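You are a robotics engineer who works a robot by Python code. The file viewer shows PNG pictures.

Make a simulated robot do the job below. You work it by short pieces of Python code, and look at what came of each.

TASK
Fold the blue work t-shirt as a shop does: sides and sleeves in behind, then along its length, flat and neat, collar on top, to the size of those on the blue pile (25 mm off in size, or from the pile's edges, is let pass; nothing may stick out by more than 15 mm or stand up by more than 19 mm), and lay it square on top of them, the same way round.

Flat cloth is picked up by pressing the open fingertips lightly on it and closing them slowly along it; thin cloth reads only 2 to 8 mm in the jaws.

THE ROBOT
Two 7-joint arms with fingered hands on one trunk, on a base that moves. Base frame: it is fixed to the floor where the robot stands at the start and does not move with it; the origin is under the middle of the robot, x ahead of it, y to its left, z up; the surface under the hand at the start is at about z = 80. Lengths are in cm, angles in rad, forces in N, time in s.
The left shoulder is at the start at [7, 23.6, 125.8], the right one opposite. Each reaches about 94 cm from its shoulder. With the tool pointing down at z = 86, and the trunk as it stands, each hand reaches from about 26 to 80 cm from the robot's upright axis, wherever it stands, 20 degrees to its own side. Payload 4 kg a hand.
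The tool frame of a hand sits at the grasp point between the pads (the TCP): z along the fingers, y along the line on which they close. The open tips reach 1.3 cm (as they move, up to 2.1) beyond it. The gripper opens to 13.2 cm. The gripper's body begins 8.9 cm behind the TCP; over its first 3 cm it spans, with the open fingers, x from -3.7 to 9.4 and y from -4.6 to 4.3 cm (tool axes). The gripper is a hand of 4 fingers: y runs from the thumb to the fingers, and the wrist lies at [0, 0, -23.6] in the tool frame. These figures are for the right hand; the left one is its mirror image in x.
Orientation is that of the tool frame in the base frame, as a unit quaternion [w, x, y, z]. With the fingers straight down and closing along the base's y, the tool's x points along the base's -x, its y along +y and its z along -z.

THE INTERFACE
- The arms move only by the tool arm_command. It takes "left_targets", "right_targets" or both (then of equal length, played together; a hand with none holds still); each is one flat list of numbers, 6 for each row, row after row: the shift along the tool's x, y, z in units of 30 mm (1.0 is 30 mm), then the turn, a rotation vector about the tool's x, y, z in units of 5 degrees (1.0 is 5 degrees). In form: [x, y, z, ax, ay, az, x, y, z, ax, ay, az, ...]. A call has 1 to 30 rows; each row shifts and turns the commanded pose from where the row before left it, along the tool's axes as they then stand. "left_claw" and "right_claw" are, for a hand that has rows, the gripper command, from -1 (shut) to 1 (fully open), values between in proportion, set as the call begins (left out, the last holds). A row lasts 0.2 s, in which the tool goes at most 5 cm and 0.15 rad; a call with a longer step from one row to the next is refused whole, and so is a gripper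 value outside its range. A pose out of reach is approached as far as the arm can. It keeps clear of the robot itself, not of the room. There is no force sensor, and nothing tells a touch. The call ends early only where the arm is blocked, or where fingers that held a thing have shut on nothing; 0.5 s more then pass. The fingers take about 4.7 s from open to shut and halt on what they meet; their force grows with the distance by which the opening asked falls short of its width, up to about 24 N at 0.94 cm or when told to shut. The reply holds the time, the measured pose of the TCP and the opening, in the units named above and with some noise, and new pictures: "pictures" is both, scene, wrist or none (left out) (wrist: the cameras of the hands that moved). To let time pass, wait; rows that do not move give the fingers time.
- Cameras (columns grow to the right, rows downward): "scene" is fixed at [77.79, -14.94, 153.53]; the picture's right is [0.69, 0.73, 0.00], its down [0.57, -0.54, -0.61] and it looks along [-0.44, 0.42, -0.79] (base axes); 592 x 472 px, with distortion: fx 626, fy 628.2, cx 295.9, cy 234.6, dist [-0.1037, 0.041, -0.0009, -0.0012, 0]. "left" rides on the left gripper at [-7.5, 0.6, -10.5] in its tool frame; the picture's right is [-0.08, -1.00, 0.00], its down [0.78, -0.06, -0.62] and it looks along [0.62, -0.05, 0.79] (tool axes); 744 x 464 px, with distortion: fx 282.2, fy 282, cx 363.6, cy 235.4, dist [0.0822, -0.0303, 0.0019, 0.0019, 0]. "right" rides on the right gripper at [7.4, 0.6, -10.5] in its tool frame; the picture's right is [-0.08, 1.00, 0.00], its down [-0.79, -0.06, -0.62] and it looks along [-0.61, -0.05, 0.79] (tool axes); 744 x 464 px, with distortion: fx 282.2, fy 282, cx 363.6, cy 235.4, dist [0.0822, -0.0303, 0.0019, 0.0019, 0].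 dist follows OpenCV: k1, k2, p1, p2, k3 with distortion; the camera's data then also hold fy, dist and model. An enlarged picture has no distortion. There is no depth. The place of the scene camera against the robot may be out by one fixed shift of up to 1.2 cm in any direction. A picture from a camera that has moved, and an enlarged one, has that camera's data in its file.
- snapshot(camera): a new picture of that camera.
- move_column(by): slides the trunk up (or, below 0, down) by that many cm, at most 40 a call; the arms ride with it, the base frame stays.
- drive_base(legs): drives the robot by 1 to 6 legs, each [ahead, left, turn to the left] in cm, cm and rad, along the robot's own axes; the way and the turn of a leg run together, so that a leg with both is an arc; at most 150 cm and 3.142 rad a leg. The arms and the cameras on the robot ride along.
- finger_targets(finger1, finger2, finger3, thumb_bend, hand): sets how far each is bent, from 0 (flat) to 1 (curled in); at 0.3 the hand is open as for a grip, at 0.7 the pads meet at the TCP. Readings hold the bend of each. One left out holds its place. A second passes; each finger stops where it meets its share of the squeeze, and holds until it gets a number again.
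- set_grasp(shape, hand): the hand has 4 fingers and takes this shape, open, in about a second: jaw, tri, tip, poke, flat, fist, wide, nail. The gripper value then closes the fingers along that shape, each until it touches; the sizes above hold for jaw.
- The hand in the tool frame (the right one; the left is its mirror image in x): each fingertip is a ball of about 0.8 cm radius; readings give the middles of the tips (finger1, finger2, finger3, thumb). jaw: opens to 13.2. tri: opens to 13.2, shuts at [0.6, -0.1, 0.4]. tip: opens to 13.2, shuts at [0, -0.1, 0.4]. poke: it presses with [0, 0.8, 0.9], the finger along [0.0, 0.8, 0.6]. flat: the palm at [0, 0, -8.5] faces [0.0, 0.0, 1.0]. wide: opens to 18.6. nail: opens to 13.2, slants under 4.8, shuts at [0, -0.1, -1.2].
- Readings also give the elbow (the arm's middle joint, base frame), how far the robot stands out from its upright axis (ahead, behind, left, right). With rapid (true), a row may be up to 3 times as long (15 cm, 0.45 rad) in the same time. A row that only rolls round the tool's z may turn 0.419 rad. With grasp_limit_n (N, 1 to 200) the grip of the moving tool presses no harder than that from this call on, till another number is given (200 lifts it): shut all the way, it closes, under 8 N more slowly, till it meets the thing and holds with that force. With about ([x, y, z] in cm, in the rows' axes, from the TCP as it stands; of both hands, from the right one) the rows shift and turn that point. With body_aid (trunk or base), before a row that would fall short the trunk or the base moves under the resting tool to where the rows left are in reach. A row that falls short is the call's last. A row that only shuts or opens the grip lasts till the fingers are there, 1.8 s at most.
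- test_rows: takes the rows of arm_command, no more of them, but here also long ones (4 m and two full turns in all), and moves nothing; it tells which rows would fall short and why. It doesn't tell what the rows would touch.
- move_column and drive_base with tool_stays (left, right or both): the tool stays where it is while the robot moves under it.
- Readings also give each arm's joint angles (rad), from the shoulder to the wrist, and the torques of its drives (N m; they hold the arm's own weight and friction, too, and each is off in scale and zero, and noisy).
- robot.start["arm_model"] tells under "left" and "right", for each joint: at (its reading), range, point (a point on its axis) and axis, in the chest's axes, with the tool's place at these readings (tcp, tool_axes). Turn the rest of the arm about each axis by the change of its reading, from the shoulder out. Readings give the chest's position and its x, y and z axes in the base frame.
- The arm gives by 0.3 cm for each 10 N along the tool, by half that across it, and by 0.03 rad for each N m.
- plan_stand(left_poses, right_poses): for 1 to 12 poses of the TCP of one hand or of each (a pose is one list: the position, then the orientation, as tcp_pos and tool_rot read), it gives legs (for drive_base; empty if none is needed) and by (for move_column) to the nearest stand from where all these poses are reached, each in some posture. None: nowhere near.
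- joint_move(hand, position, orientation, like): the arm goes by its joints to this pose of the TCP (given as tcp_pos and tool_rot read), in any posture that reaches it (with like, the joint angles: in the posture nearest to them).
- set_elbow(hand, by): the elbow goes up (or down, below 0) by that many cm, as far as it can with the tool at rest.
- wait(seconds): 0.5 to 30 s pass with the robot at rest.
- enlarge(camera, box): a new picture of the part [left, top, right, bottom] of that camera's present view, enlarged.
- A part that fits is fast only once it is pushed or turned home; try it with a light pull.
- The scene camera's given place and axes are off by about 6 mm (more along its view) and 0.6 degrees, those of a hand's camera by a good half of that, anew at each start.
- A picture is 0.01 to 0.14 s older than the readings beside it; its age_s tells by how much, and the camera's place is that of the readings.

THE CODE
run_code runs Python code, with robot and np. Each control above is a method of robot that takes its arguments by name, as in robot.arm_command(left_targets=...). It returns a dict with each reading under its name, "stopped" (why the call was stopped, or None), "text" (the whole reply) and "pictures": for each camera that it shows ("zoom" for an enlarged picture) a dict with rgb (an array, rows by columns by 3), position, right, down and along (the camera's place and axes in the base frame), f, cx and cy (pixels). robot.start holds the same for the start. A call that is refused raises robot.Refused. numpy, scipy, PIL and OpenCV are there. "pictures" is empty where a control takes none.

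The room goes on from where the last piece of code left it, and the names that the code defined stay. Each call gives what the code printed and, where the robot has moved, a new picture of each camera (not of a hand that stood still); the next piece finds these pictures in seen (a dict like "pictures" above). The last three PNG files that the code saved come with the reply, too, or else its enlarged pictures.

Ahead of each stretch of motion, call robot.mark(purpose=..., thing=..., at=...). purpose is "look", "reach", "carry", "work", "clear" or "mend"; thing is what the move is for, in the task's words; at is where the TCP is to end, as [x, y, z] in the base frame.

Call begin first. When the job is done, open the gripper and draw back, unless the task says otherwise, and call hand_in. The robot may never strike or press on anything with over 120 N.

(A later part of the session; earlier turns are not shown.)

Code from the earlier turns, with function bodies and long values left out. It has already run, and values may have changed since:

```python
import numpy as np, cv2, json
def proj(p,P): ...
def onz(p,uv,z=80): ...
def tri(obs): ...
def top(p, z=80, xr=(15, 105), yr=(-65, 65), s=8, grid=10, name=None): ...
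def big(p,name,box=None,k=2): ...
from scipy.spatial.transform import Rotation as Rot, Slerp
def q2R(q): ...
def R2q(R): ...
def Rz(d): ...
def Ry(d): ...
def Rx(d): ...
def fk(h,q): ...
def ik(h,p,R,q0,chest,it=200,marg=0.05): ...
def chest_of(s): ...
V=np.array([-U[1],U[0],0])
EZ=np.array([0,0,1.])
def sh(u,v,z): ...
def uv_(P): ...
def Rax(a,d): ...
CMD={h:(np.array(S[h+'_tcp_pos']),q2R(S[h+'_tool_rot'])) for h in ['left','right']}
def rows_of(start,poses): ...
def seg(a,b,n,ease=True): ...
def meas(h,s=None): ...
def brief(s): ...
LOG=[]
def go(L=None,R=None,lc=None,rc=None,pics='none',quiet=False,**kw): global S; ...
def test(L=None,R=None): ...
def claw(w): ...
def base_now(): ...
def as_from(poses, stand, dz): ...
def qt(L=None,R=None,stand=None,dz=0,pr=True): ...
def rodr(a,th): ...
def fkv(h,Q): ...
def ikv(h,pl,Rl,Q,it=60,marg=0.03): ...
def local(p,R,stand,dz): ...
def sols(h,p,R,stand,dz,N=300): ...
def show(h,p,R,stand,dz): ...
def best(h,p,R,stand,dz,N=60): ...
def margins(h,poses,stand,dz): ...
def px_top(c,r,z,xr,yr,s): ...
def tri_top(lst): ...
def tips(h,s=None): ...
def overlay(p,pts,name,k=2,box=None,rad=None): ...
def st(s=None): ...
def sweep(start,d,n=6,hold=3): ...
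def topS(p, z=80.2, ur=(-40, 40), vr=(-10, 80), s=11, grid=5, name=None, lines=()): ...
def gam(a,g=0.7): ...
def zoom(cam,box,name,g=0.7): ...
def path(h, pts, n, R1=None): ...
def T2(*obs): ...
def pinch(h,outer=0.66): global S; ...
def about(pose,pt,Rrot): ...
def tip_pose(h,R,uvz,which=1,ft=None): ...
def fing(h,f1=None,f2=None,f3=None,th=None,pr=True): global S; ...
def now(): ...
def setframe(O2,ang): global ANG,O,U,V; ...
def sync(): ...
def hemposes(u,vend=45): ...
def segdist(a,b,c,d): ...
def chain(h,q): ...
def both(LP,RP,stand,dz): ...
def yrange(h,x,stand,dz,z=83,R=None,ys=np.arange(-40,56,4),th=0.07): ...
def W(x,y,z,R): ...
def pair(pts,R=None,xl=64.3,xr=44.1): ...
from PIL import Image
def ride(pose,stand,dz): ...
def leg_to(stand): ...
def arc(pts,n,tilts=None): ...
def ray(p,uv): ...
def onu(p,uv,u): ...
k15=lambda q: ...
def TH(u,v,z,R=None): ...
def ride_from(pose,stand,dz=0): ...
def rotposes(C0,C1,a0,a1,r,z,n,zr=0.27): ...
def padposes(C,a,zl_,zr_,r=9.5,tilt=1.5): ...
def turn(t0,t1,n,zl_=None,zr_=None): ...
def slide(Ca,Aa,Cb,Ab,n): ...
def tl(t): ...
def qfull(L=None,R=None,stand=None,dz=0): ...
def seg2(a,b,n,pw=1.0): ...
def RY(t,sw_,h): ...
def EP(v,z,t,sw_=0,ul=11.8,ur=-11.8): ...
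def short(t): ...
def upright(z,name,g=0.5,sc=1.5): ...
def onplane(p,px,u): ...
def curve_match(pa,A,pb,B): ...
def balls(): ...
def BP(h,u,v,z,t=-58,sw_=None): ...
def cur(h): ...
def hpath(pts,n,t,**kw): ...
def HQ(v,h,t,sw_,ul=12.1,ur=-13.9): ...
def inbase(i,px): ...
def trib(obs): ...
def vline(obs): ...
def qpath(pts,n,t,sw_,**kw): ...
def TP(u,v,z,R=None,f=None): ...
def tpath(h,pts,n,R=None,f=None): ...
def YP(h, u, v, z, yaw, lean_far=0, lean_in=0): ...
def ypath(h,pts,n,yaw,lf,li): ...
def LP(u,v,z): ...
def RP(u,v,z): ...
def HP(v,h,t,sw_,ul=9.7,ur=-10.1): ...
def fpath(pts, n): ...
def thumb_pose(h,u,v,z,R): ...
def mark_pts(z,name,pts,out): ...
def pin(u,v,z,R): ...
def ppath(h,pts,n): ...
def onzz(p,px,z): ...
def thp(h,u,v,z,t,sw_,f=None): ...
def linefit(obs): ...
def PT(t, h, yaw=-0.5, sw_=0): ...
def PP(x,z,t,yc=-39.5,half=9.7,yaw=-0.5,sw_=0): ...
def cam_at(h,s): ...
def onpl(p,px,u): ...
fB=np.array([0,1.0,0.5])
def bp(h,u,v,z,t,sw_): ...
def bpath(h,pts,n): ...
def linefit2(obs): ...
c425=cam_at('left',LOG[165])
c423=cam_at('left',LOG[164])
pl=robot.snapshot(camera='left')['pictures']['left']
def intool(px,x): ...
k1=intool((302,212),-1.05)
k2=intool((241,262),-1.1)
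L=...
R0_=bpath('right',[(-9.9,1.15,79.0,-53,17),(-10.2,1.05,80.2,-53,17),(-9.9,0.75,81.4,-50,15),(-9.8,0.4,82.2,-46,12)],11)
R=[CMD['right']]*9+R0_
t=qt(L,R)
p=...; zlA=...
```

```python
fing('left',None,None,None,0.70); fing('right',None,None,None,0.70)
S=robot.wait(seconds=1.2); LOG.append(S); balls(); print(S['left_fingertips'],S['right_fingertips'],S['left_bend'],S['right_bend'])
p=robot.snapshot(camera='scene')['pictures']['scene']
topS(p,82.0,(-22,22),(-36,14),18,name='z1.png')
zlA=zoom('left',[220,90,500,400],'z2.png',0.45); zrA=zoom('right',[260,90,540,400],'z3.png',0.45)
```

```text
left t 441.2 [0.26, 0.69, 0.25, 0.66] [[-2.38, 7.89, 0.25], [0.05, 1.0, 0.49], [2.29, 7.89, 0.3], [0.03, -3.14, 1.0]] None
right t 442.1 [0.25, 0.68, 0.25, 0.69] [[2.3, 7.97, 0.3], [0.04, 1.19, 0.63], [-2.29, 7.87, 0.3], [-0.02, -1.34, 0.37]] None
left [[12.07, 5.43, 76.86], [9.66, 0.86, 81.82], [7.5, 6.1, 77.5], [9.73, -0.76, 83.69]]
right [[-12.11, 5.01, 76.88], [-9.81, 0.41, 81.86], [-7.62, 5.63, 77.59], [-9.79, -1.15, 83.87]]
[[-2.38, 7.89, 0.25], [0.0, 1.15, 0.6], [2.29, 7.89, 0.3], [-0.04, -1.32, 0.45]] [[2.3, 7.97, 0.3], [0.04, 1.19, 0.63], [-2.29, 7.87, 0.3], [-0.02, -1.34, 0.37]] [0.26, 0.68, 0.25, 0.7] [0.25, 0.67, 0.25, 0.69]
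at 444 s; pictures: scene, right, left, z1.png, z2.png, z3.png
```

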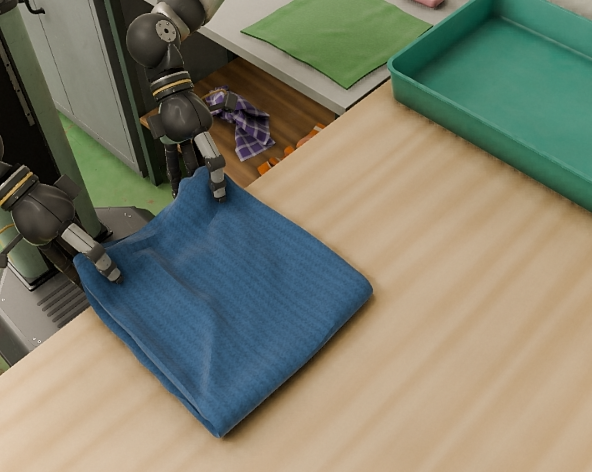

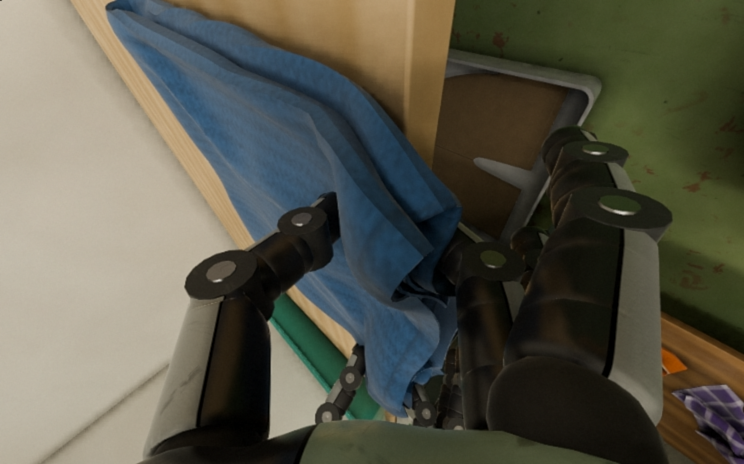

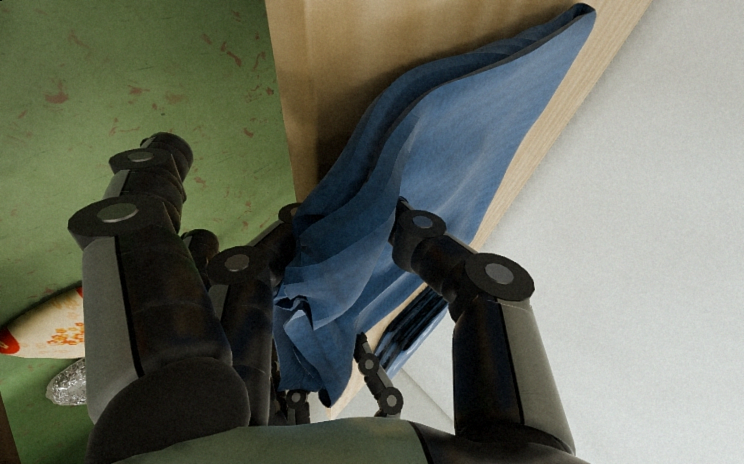

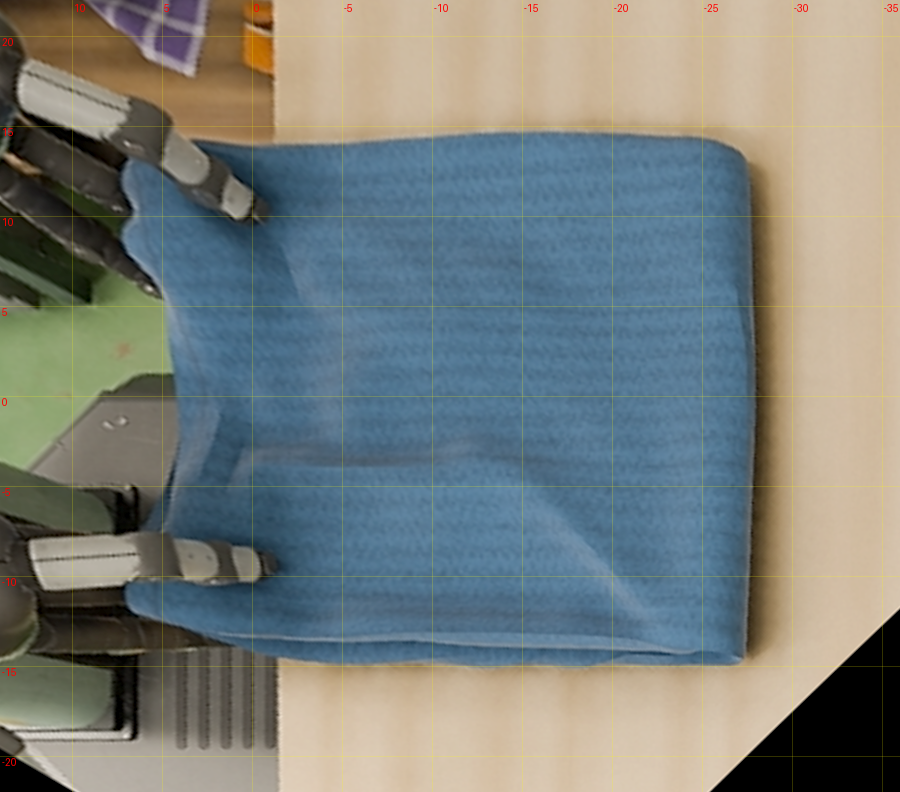

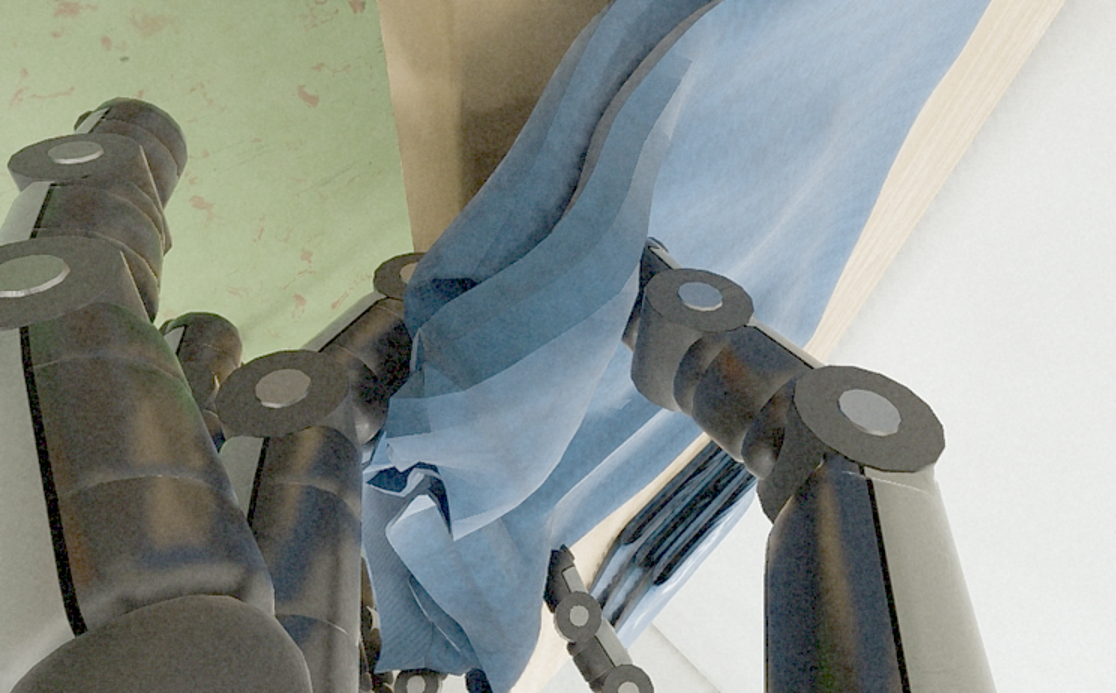

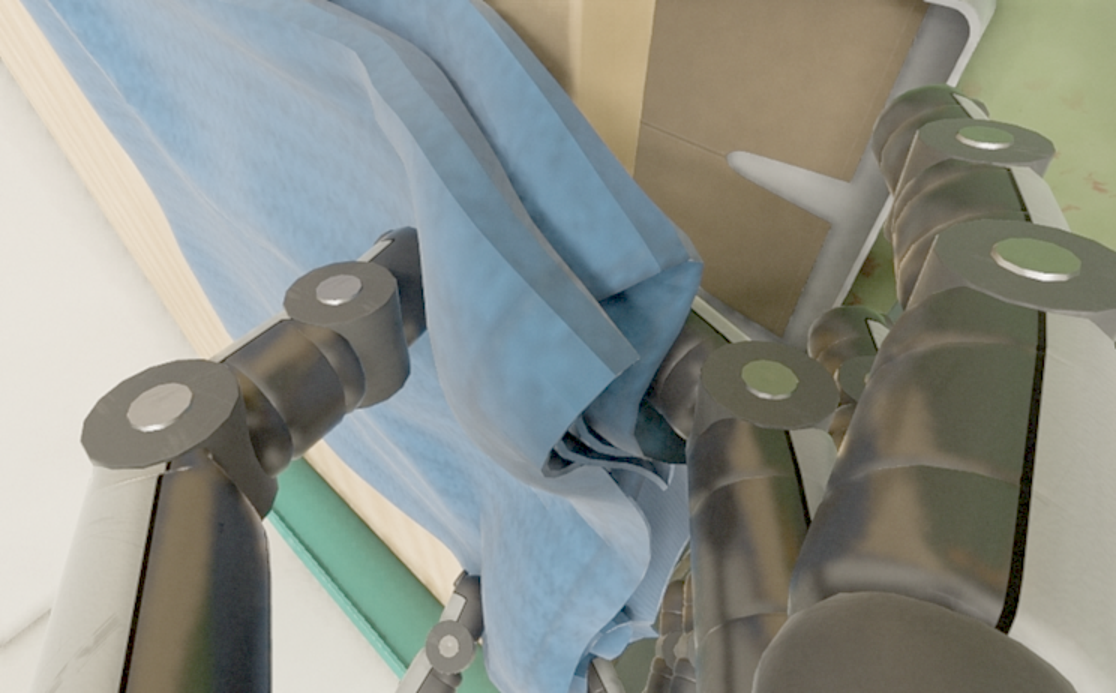

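```python
fP=np.array([0,-0.08,0.5])
def pinch_pos(h,s=None):
    p,R=meas(h,s); return p+R@fP
def W2(x,yc,z,t,half=10.15,yaw=-0.5,sw_=0):
    out=[]
    for h,s in [('left',1),('right',-1)]:
        R=PT(t,h,yaw,sw_); out.append((np.array([x,yc,z])+s*half*Rz(yaw)[:,1]-R@fP,R))
    return out
def wpath(pts,n,start=None):
    from scipy.interpolate import CubicSpline
    P=[W2(*q) for q in pts]; out=[]
    for k,h in enumerate(['left','right']):
        p0,R0=CMD[h] if start is None else start[k]
        Rs_=[R0]+[p[k][1] for p in P]
        Q=np.array([p0+R0@fP]+[p[k][0]+p[k][1]@fP for p in P]); W=np.array([Rot.from_matrix(R@R0.T).as_rotvec() for R in Rs_])
        if k==0: d=np.r_[0,np.cumsum(np.linalg.norm(np.diff(Q,axis=0),axis=1)+8*np.linalg.norm(np.diff(W,axis=0),axis=1)+1e-6)]; d/=d[-1]
        cs=CubicSpline(d,np.c_[Q,W],bc_type='natural'); o=[]
        for i in range(1,n+1):
            t=i/n; t=0.5*t+0.5*(3*t*t-2*t**3); x=cs(t); R=Rot.from_rotvec(x[3:]).as_matrix()@R0; o.append((x[:3]-R@fP,R))
        out.append(o)
    return out
print(pinch_pos('left'),pinch_pos('right'))
st0=[(CMD[h][0]+16*EZ,CMD[h][1]) for h in ['left','right']]
for tt,sw_ in [(-30,8),(-15,4),(0,0)]:
    L,R=wpath([(26,9.3,108,(-46+tt)/2,10,3,(12+sw_)/2),(25,9.3,118,tt,10.15,3,sw_)],14,st0)
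    print(tt,qt(L,R,dz=16,pr=False)[:200], np.round(both([L[-1]],[R[-1]],(-22.3,7,3.4),18),2))
for stand in [(-8,-22,0),(-6,-24,-5),(-4,-22,-10)]:
    ps=[W2(37,-39.5,118,-15),W2(37,-39.5,113,-10),W2(46,-39.5,106,0),W2(56,-39.5,97,5)]
    print(stand,np.round(both([p[0] for p in ps],[p[1] for p in ps],stand,18),2).tolist())
for stand in [(21,-26,-12),(23,-26,-10)]:
  for dz in (18,10):
    ps=[W2(56,-39.5,97,5),W2(62,-39.5,91,15),W2(68.4,-39.5,87,22),W2(68.4,-39.5,87,28),W2(75,-39.5,89,18)]
    print(stand,dz,np.round(both([p[0] for p in ps],[p[1] for p in ps],stand,dz),2).tolist())
```

```text
[24.57 18.97 82.77] [26.03 -0.46 82.87]
-30 every row is in reach [[ 0.11  0.09 22.94]]
-15 every row is in reach [[ 0.3   0.28 21.63]]
0 every row is in reach [[ 0.35  0.39 20.1 ]]
(-8, -22, 0) [[0.33, 0.15, 20.3], [0.33, 0.24, 20.3], [0.27, 0.35, 19.29], [-0.14, 0.36, 19.18]]
(-6, -24, -5) [[0.41, 0.15, 20.3], [0.43, 0.24, 20.3], [0.4, 0.37, 19.67], [0.17, 0.34, 16.22]]
(-4, -22, -10) [[0.36, 0.16, 20.3], [0.42, 0.25, 20.3], [0.43, 0.35, 19.88], [0.35, 0.35, 16.66]]
(21, -26, -12) 18 [[0.43, 0.39, 20.29], [0.45, 0.35, 19.55], [0.41, 0.26, 15.69], [0.31, 0.07, 19.42], [0.35, 0.02, 19.27]]
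(21, -26, -12) 10 [[0.38, 0.29, 20.3], [0.43, 0.35, 19.41], [0.4, 0.26, 16.48], [0.36, 0.16, 14.31], [0.37, 0.19, 14.82]]
(23, -26, -10) 18 [[0.43, 0.39, 20.29], [0.43, 0.39, 19.8], [0.41, 0.32, 16.78], [0.34, 0.15, 14.44], [0.37, 0.24, 15.38]]
(23, -26, -10) 10 [[0.36, 0.27, 20.3], [0.41, 0.36, 19.79], [0.39, 0.28, 17.24], [0.36, 0.23, 15.54], [0.36, 0.28, 16.03]]
at 444 s; pictures: scene
```

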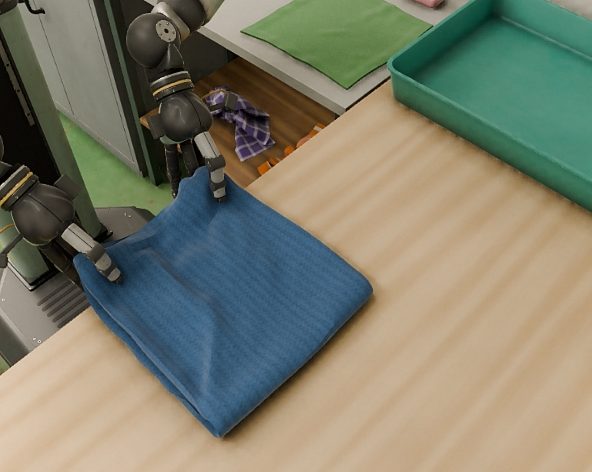

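```python
robot.mark(purpose='carry',thing='folded blue work t-shirt to the blue pile',at=[68.4,-39.5,87.0])
fing('left',None,0.72,None,0.74); fing('right',None,0.72,None,0.74)
S=robot.move_column(by=14); LOG.append(S)
for h in ['left','right']: CMD[h]=(CMD[h][0]+14*EZ,CMD[h][1])
brief(S); print(S['left_fingertips'],S['right_fingertips'])
L,R=wpath([(27,9.3,106.5,-25,10,3,7),(26,9.3,117.5,-3,10.15,3,0)],18)
t=qt(L,R)
p=robot.snapshot(camera='scene')['pictures']['scene']; Image.fromarray(p['rgb']).save('z1.png')
if 'every row' in t:
    go(L,R); print(S['left_fingertips'],S['right_fingertips'])
    zs=zoom('scene',[0,0,400,400],'z2.png',0.6)
```

```text
left t 444.6 [0.26, 0.67, 0.25, 0.69] [[-2.38, 7.89, 0.25], [0.03, 1.23, 0.52], [2.29, 7.89, 0.3], [0.03, -1.02, 0.29]] None
right t 445.5 [0.25, 0.68, 0.25, 0.7] [[2.3, 7.97, 0.3], [-0.02, 1.23, 0.53], [-2.29, 7.87, 0.3], [0.0, -1.16, 0.41]] None
t 447.8 stopped None base [-22.31, 7.01, 0.06] chest z 141.93
  left [24.2  18.99 96.94] err [ 0.01  0.02 -0.12] rot err [-0.1  0.  -0.1] w 7.69 bend [0.26, 0.67, 0.25, 0.69]
     q [0.894, 0.841, -1.913, 2.178, 0.466, -1.089, -1.803] tq [17.0, 4.21, 5.01, 8.42, 1.13, 0.19, 0.05] elb [1.29, 55.8, 125.19]
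  right [25.74 -0.49 97.09] err [ 0.13  0.1  -0.17] rot err [-0.3 -0.1 -0. ] w 7.81 bend [0.25, 0.68, 0.25, 0.7]
     q [0.892, 0.855, -1.894, 2.178, 0.436, -1.087, -1.789] tq [12.26, 1.87, 6.93, 7.24, 1.21, 0.18, -0.04] elb [6.09, -39.4, 125.39]
[[-2.38, 7.89, 0.25], [0.08, 1.22, 0.59], [2.29, 7.89, 0.3], [0.03, -1.02, 0.29]] [[2.3, 7.97, 0.3], [-0.02, 1.23, 0.53], [-2.29, 7.87, 0.3], [0.0, -1.16, 0.41]]
(np.float64(-22.31), np.float64(7.01), np.float64(3.437746770784939)) 0 every row is in reach
t 452.1 stopped None base [-22.3, 7.01, 0.06] chest z 141.86
  left [ 25.34  19.46 117.97] err [-0.02  0.03 -0.03] rot err [-0.1  0.1 -0.2] w 7.58 bend [0.26, 0.66, 0.25, 0.69]
     q [1.948, 0.478, -1.799, 1.965, -1.388, 0.236, -0.099] tq [24.98, -1.57, 6.98, -2.44, -0.15, -0.03, 0.08] elb [12.9, 45.7, 153.1]
  right [ 26.34  -0.73 117.9 ] err [-0.09  0.11 -0.1 ] rot err [-0.1 -0.2  0.3] w 7.67 bend [0.25, 0.66, 0.25, 0.7]
     q [1.929, 0.49, -1.775, 1.976, -1.412, 0.215, -0.099] tq [18.44, -1.33, 8.56, -0.91, -0.14, -0.05, 0.0] elb [16.99, -28.19, 152.52]
[[-2.38, 7.89, 0.25], [0.02, 1.37, 0.6], [2.29, 7.89, 0.3], [0.04, -0.98, 0.2]] [[2.3, 7.97, 0.3], [0.03, 1.27, 0.61], [-2.29, 7.87, 0.3], [0.01, -0.89, 0.28]]
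at 452 s; pictures: scene, right, left, z1.png, z2.png
```

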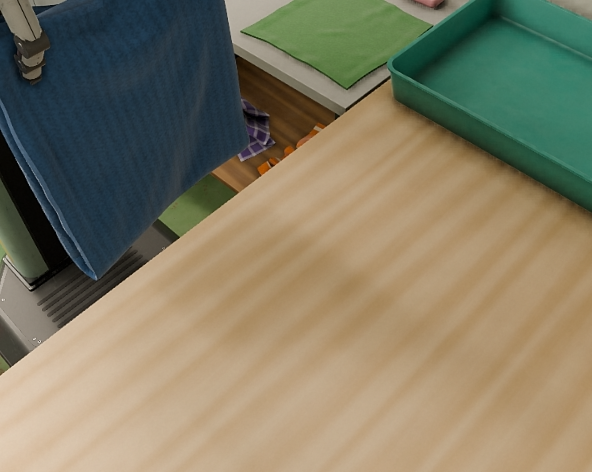

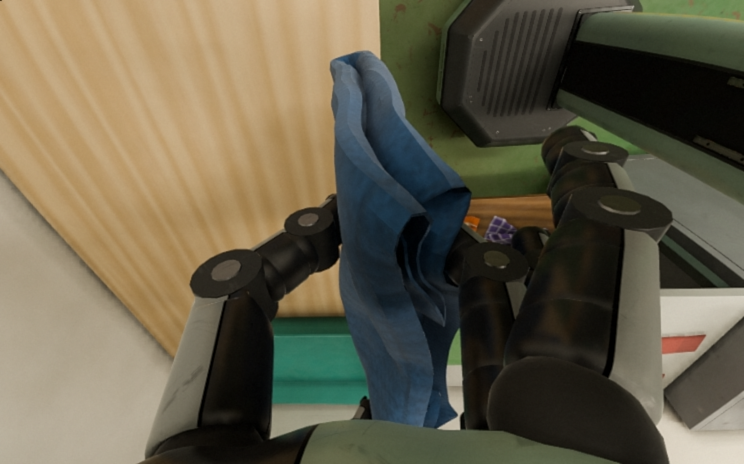

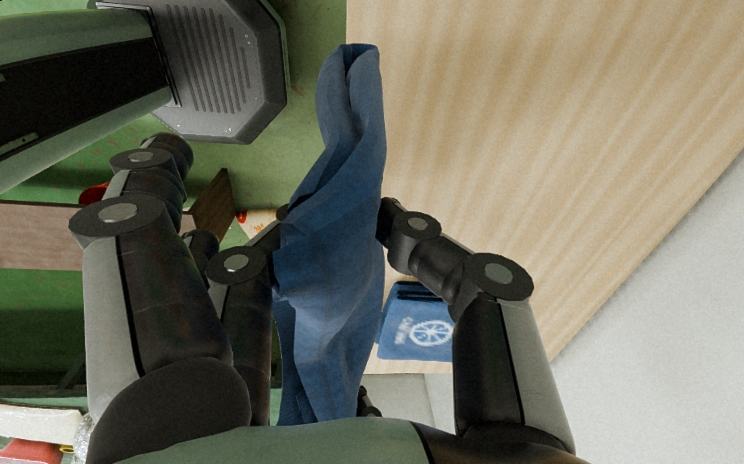

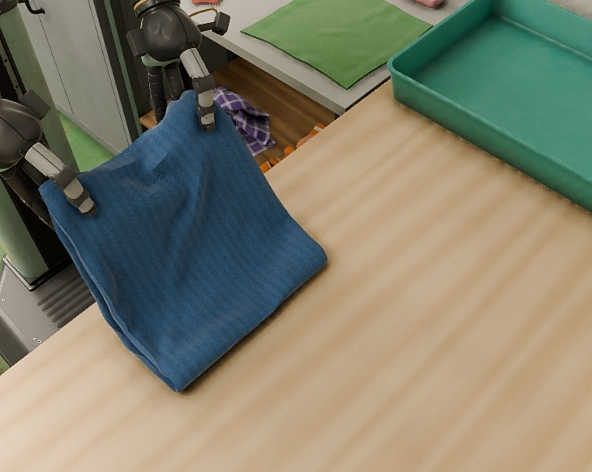

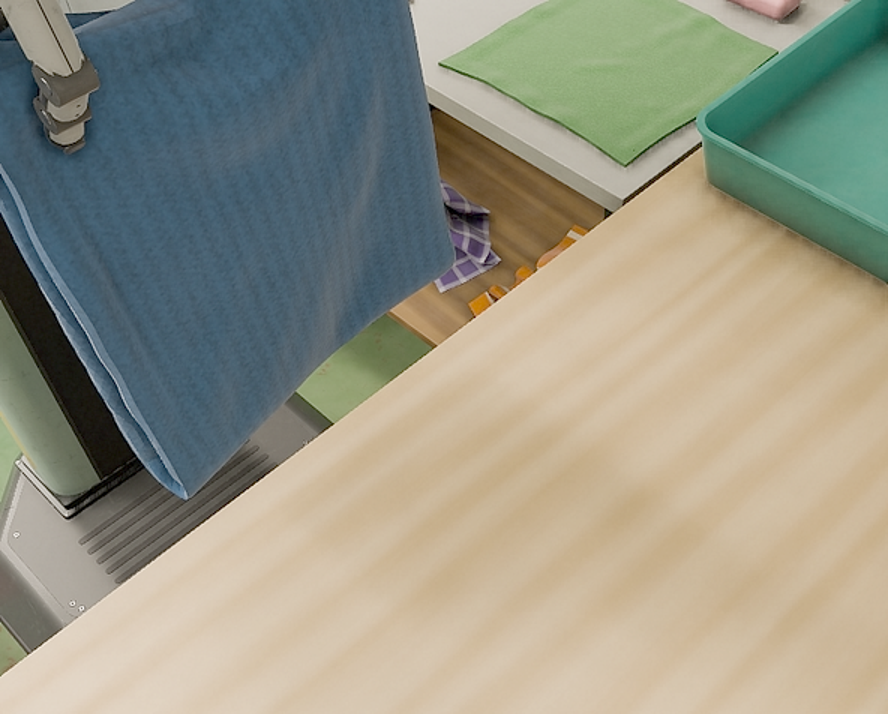

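```python
pl=robot.snapshot(camera='left')['pictures']['left']; pr_=robot.snapshot(camera='right')['pictures']['right']
zlb=zoom('left',[290,20,420,150],'z1.png',0.5); zrb=zoom('right',[300,25,430,155],'z2.png',0.5)
a=top(pl,0,(-70,70),(-110,50),5,10); Image.fromarray(gam(np.array(a),0.7)).save('z3.png')
```

```text
at 453 s; pictures: z1.png, z2.png, z3.png
```

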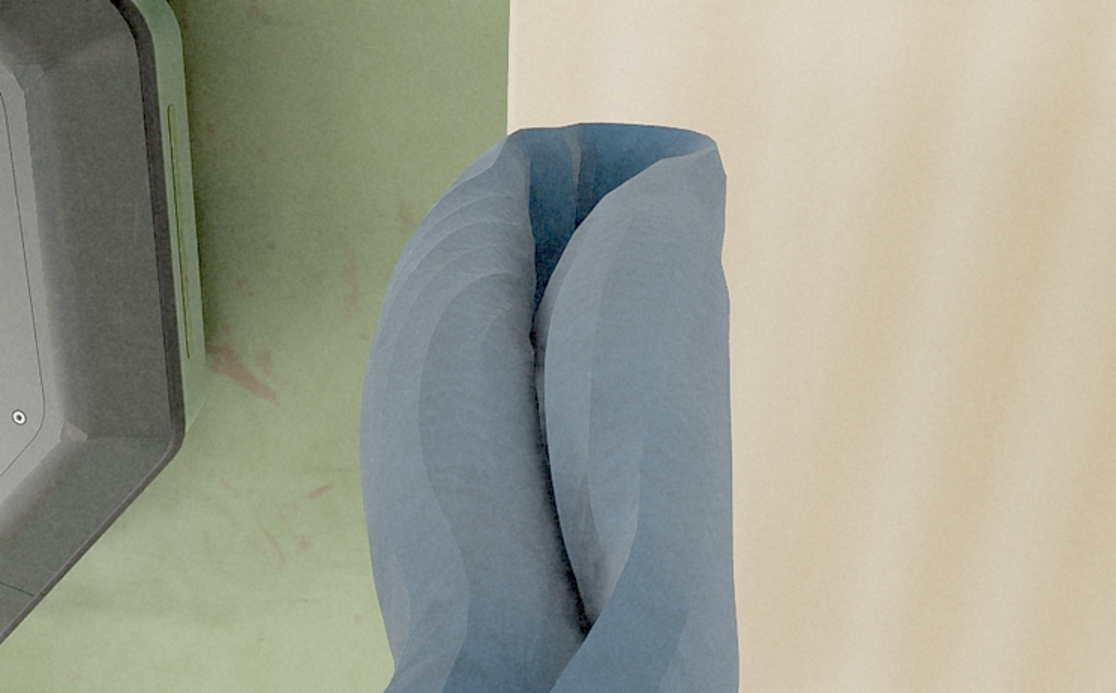

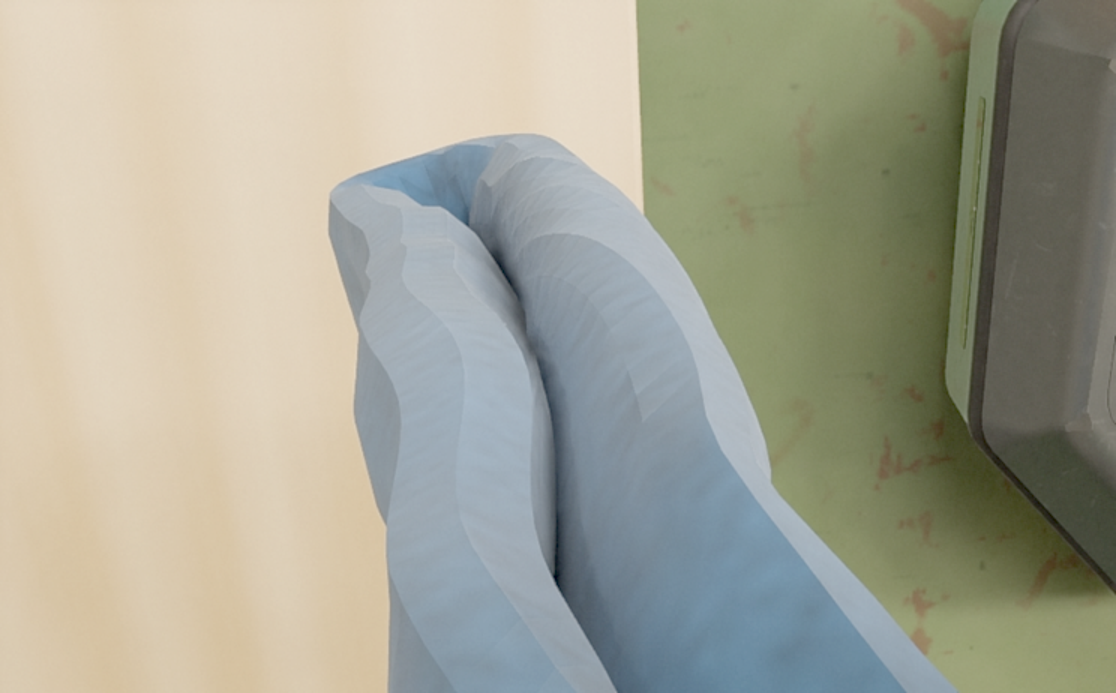

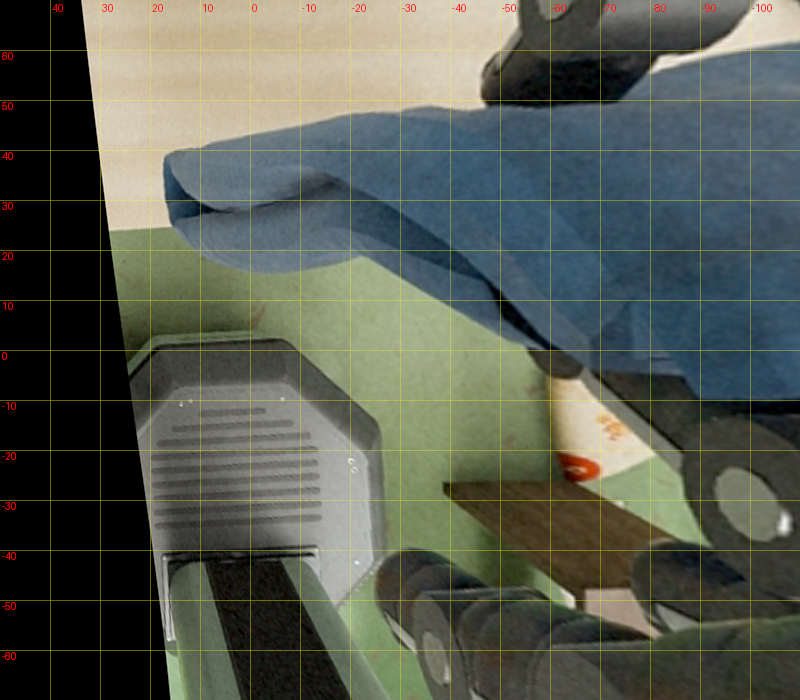

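```python
def TW(*obs):
    X,e=tri([(p,k15(uv)) for p,uv in obs]); return np.round(X,2),np.round(e,2)
print('R bottom',TW((zs,(186,497)),(zrb,(420,152))),TW((zs,(186,497)),(zrb,(340,185))))
print('L bottom',TW((zs,(452,268)),(zlb,(690,132))),TW((zs,(452,268)),(zlb,(610,124))))
print(pinch_pos('left'),pinch_pos('right'))
zp=zoom('left',[370,265,470,380],'z1.png',0.6)
for stand in [(4,-16,-24),(3,-16,-20),(6,-17,-22)]:
    ps=[W2(38,-39.5,116,-3),W2(37,-39.5,112,-3),W2(46,-39.5,106,0),W2(56,-39.5,97,5)]
    print(stand,np.round(both([p[0] for p in ps],[p[1] for p in ps],stand,16),2).tolist())
for stand in [(22,-24,-12),(23,-24,-14)]:
    ps=[W2(52,-39.5,101,3),W2(56,-39.5,97,5),W2(62,-39.5,91,15),W2(68.4,-39.5,87,22),W2(68.4,-39.5,87,28),W2(75,-39.5,89,18)]
    print(stand,np.round(both([p[0] for p in ps],[p[1] for p in ps],stand,16),2).tolist())
```

```text
R bottom (array([30.56, -3.95, 90.39]), array([0.23, 0.23])) (array([31.93, -3.95, 92.24]), array([0.11, 0.11]))
L bottom (array([27.49, 23.81, 91.78]), array([0.31, 0.31])) (array([26.3 , 24.08, 90.71]), array([0.21, 0.21]))
[ 25.45  19.46 117.47] [ 26.45  -0.72 117.41]
(4, -16, -24) [[0.3, 0.32, 20.15], [0.3, 0.3, 20.26], [0.44, 0.36, 19.81], [0.39, 0.36, 17.9]]
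(3, -16, -20) [[0.37, 0.29, 20.17], [0.37, 0.28, 20.27], [0.44, 0.38, 20.0], [0.43, 0.35, 18.1]]
(6, -17, -22) [[0.27, 0.22, 20.22], [0.27, 0.2, 20.29], [0.44, 0.37, 20.13], [0.42, 0.36, 18.64]]
(22, -24, -12) [[0.34, 0.21, 20.18], [0.45, 0.39, 20.3], [0.44, 0.36, 19.54], [0.4, 0.29, 16.38], [0.33, 0.11, 13.47], [0.36, 0.16, 14.39]]
(23, -24, -14) [[0.29, 0.21, 19.99], [0.43, 0.38, 20.22], [0.46, 0.34, 19.68], [0.42, 0.28, 16.61], [0.35, 0.12, 14.01], [0.37, 0.21, 14.93]]
at 453 s; pictures: z1.png
```

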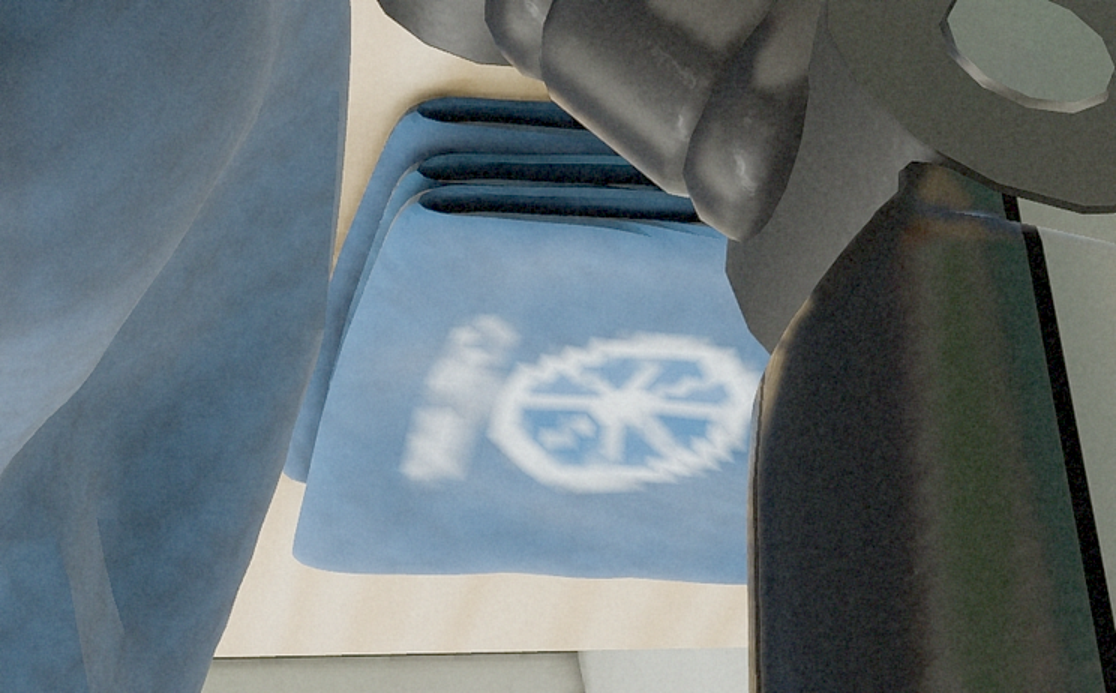

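```python
SA=(4,-16,-22)
leg=leg_to(SA); print(leg)
S=robot.drive_base(legs=[leg]); LOG.append(S); sync(); brief(S)
print(pinch_pos('left'),pinch_pos('right'))
pl=robot.snapshot(camera='left')['pictures']['left']; pr_=robot.snapshot(camera='right')['pictures']['right']
a=top(pl,84.5,(25,85),(-65,-15),11,5); b=top(pr_,84.5,(25,85),(-65,-15),11,5)
Image.fromarray(gam(np.hstack([np.array(a),np.array(b)]),0.8)).save('z3.png')
```

```text
[29.911788086648382, -18.619689638548618, -0.4439724354387525]
t 455.8 stopped None base [4.25, -16.49, -0.393] chest z 141.87
  left [ 52.57 -25.93 117.9 ] err [0. 0. 0.] rot err [0. 0. 0.] w 7.58 bend [0.26, 0.66, 0.25, 0.69]
     q [1.948, 0.478, -1.799, 1.967, -1.388, 0.234, -0.098] tq [26.1, -0.12, 6.67, -2.02, -0.36, -0.01, 0.02] elb [52.71, 3.2, 153.08]
  right [ 44.83 -44.55 117.81] err [0. 0. 0.] rot err [0. 0. 0.] w 7.67 bend [0.25, 0.66, 0.25, 0.7]
     q [1.927, 0.49, -1.773, 1.972, -1.414, 0.218, -0.094] tq [19.03, -1.51, 9.11, -0.4, -0.12, -0.12, 0.08] elb [24.39, -65.21, 152.51]
[ 52.67 -25.97 117.4 ] [ 44.93 -44.59 117.31]
at 456 s; pictures: scene, right, left, z3.png
```

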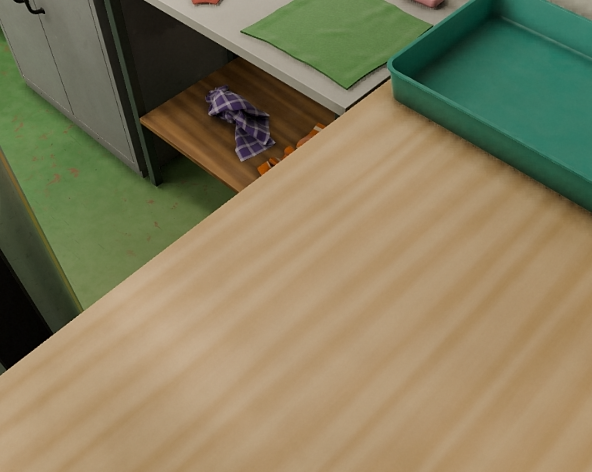

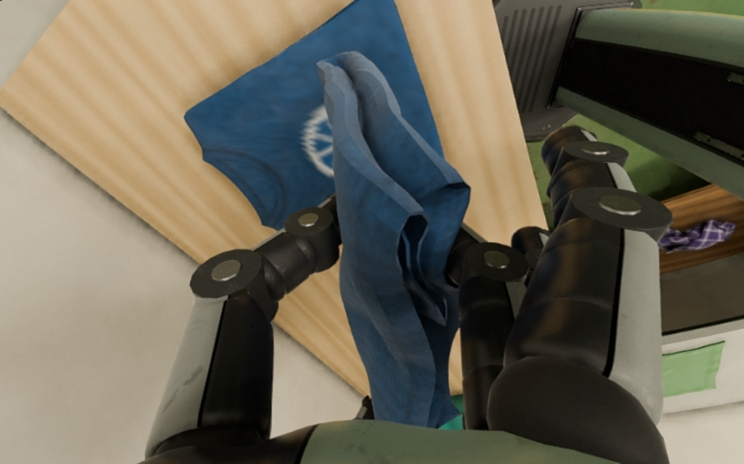

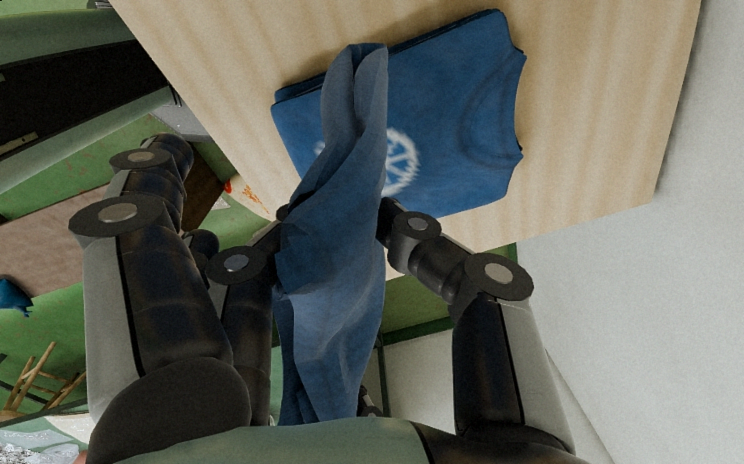

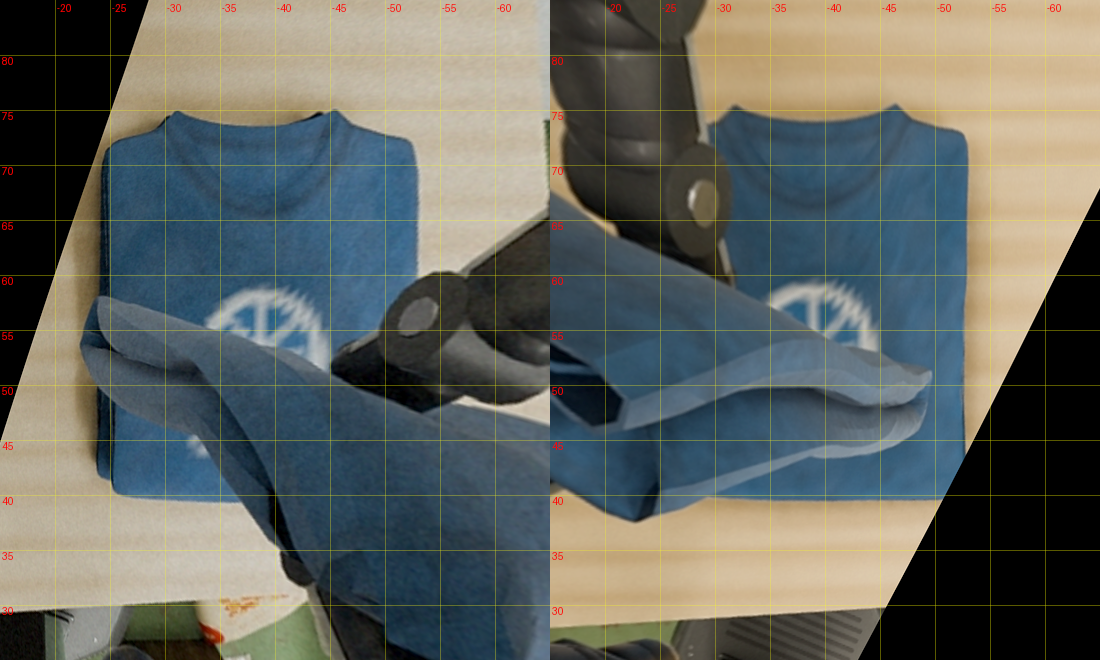

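```python
zlp=zoom('left',[260,0,540,230],'z1.png',0.6); zrp=zoom('right',[170,0,450,240],'z2.png',0.6); print(zlp['rgb'].shape,zrp['rgb'].shape)
```

```text
(462, 744, 3) (462, 744, 3)
at 456 s; pictures: z1.png, z2.png
```

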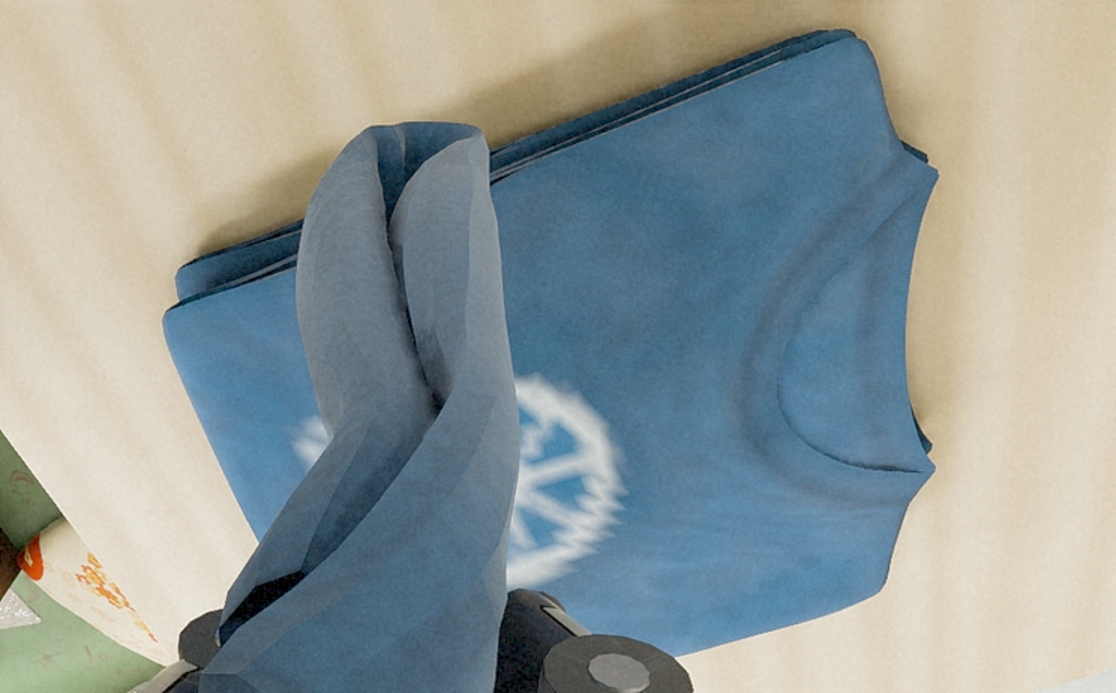

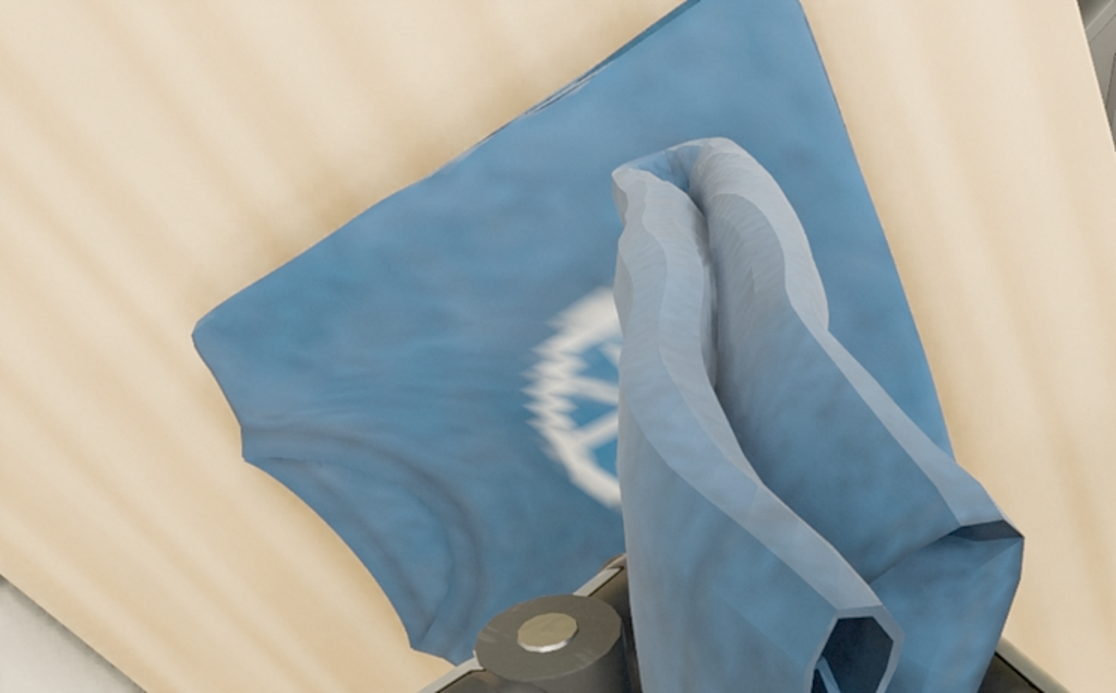

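```python
print('L collar tip',TW((zlp,(938,173)),(zrp,(413,648))))
print('R collar tip',TW((zlp,(934,468)),(zrp,(244,459))))
print('R shoulder',TW((zlp,(884,590)),(zrp,(193,332))))
print('near-left top corner (2 left views)',TW((zlp,(164,316)),(zp,(415,200))))
def oz(p,px,z): return np.round(onz(p,k15(px),z)[0],2).tolist()
for z in (84.0,84.5,85.0):
    print(z,'L: nearleft',oz(zlp,(164,316),z),'near',oz(zlp,(255,540),z),'left side',oz(zlp,(290,268),z),oz(zlp,(500,182),z),oz(zlp,(850,40),z),'Lsh',oz(zlp,(868,48),z),'right',oz(zlp,(680,656),z),oz(zlp,(878,594),z))
    print(z,'R: near',oz(zrp,(800,2),z),oz(zrp,(950,455),z),'right',oz(zrp,(700,2),z),oz(zrp,(420,182),z),oz(zrp,(200,320),z))
print('bottom shirt',oz(zlp,(178,270),80.8),oz(zlp,(830,30),80.8))
print('packet bottom',[oz(zlp,px,90) for px in ((375,127),(482,130))],[oz(zrp,px,90) for px in ((614,173),(725,140))])
```

```text
L collar tip (array([ 75.53, -31.42,  83.88]), array([0.26, 0.26]))
R collar tip (array([ 75.76, -46.21,  83.69]), array([0.32, 0.32]))
R shoulder (array([ 72.44, -52.61,  84.5 ]), array([0.12, 0.12]))
near-left top corner (2 left views) (array([ 40.47, -25.43,  84.53]), array([0.13, 0.13]))
84.0 L: nearleft [40.18, -25.59, 84.0] near [39.04, -37.48, 84.0] left side [46.59, -25.6, 84.0] [56.65, -25.4, 84.0] [71.63, -25.14, 84.0] Lsh [72.33, -25.65, 84.0] right [60.17, -53.48, 84.0] [72.18, -53.07, 84.0]
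84.0 R: near [39.55, -50.62, 84.0] [39.96, -29.2, 84.0] right [43.19, -52.49, 84.0] [57.79, -52.65, 84.0] [72.13, -52.93, 84.0]
84.5 L: nearleft [40.35, -25.51, 84.5] near [39.22, -37.27, 84.5] left side [46.67, -25.52, 84.5] [56.62, -25.32, 84.5] [71.44, -25.06, 84.5] Lsh [72.13, -25.57, 84.5] right [60.1, -53.08, 84.5] [71.98, -52.68, 84.5]
84.5 R: near [39.57, -50.63, 84.5] [39.97, -29.45, 84.5] right [43.16, -52.47, 84.5] [57.59, -52.63, 84.5] [71.78, -52.91, 84.5]
85.0 L: nearleft [40.51, -25.43, 85.0] near [39.39, -37.06, 85.0] left side [46.76, -25.44, 85.0] [56.6, -25.24, 85.0] [71.24, -24.99, 85.0] Lsh [71.93, -25.49, 85.0] right [60.04, -52.69, 85.0] [71.78, -52.29, 85.0]
85.0 R: near [39.58, -50.63, 85.0] [39.98, -29.69, 85.0] right [43.14, -52.45, 85.0] [57.4, -52.61, 85.0] [71.42, -52.89, 85.0]
bottom shirt [40.85, -24.45, 80.8] [72.05, -24.98, 80.8]
packet bottom [[52.51, -21.36, 90.0], [56.18, -22.68, 90.0]] [[48.34, -49.16, 90.0], [43.94, -48.17, 90.0]]
at 456 s; pictures: none, as the robot has not moved
```

```python
YC=-39.0
L,R=wpath([(41.5,-37.8,117.0,-3,10.15,-11,0),(35.5,YC,115.2,-3,10.15,-2,0)],16)
D=[(35.6,YC,112.3,-2,10.15,-1.5,0),(40,YC,111.3,-1,10.15,-1,0),(46.5,YC,108.8,0,10.15,0,0),(51.5,YC,105.3,2,10.15,0,0),(56,YC,100.3,5,10.15,0,0)]
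L2,R2=wpath(D,14,[L[-1],R[-1]])
t=qt(L+L2,R+R2)
if 'every row' in t:
    go(L,R); print(pinch_pos('left'),pinch_pos('right'))
    zlp=zoom('left',[270,0,480,200],'z1.png',0.6); zrp=zoom('right',[260,0,470,200],'z2.png',0.6)
```

```text
(np.float64(4.25), np.float64(-16.49), np.float64(-22.517241348641353)) 0 every row is in reach
t 460.6 stopped None base [4.25, -16.48, -0.391] chest z 141.79
  left [ 35.67 -28.74 115.73] err [-0.08  0.11  0.03] rot err [-0.   0.3  0.1] w 7.58 bend [0.26, 0.66, 0.25, 0.69]
     q [2.025, 0.175, -1.78, 2.272, -1.222, 0.225, 0.878] tq [21.44, 2.47, 5.31, -2.13, -0.31, 0.1, 0.03] elb [49.91, -6.7, 156.5]
  right [ 34.98 -49.04 115.8 ] err [-0.06  0.1   0.1 ] rot err [ 0.1 -0.  -0. ] w 7.67 bend [0.25, 0.66, 0.25, 0.7]
     q [2.112, 0.75, -2.016, 2.327, -1.237, 0.19, -0.398] tq [15.51, -4.62, 7.66, -0.47, -0.12, -0.06, 0.07] elb [15.7, -70.2, 154.71]
[ 35.77 -28.74 115.23] [ 35.09 -49.04 115.3 ]
at 461 s; pictures: scene, right, left, z1.png, z2.png
```

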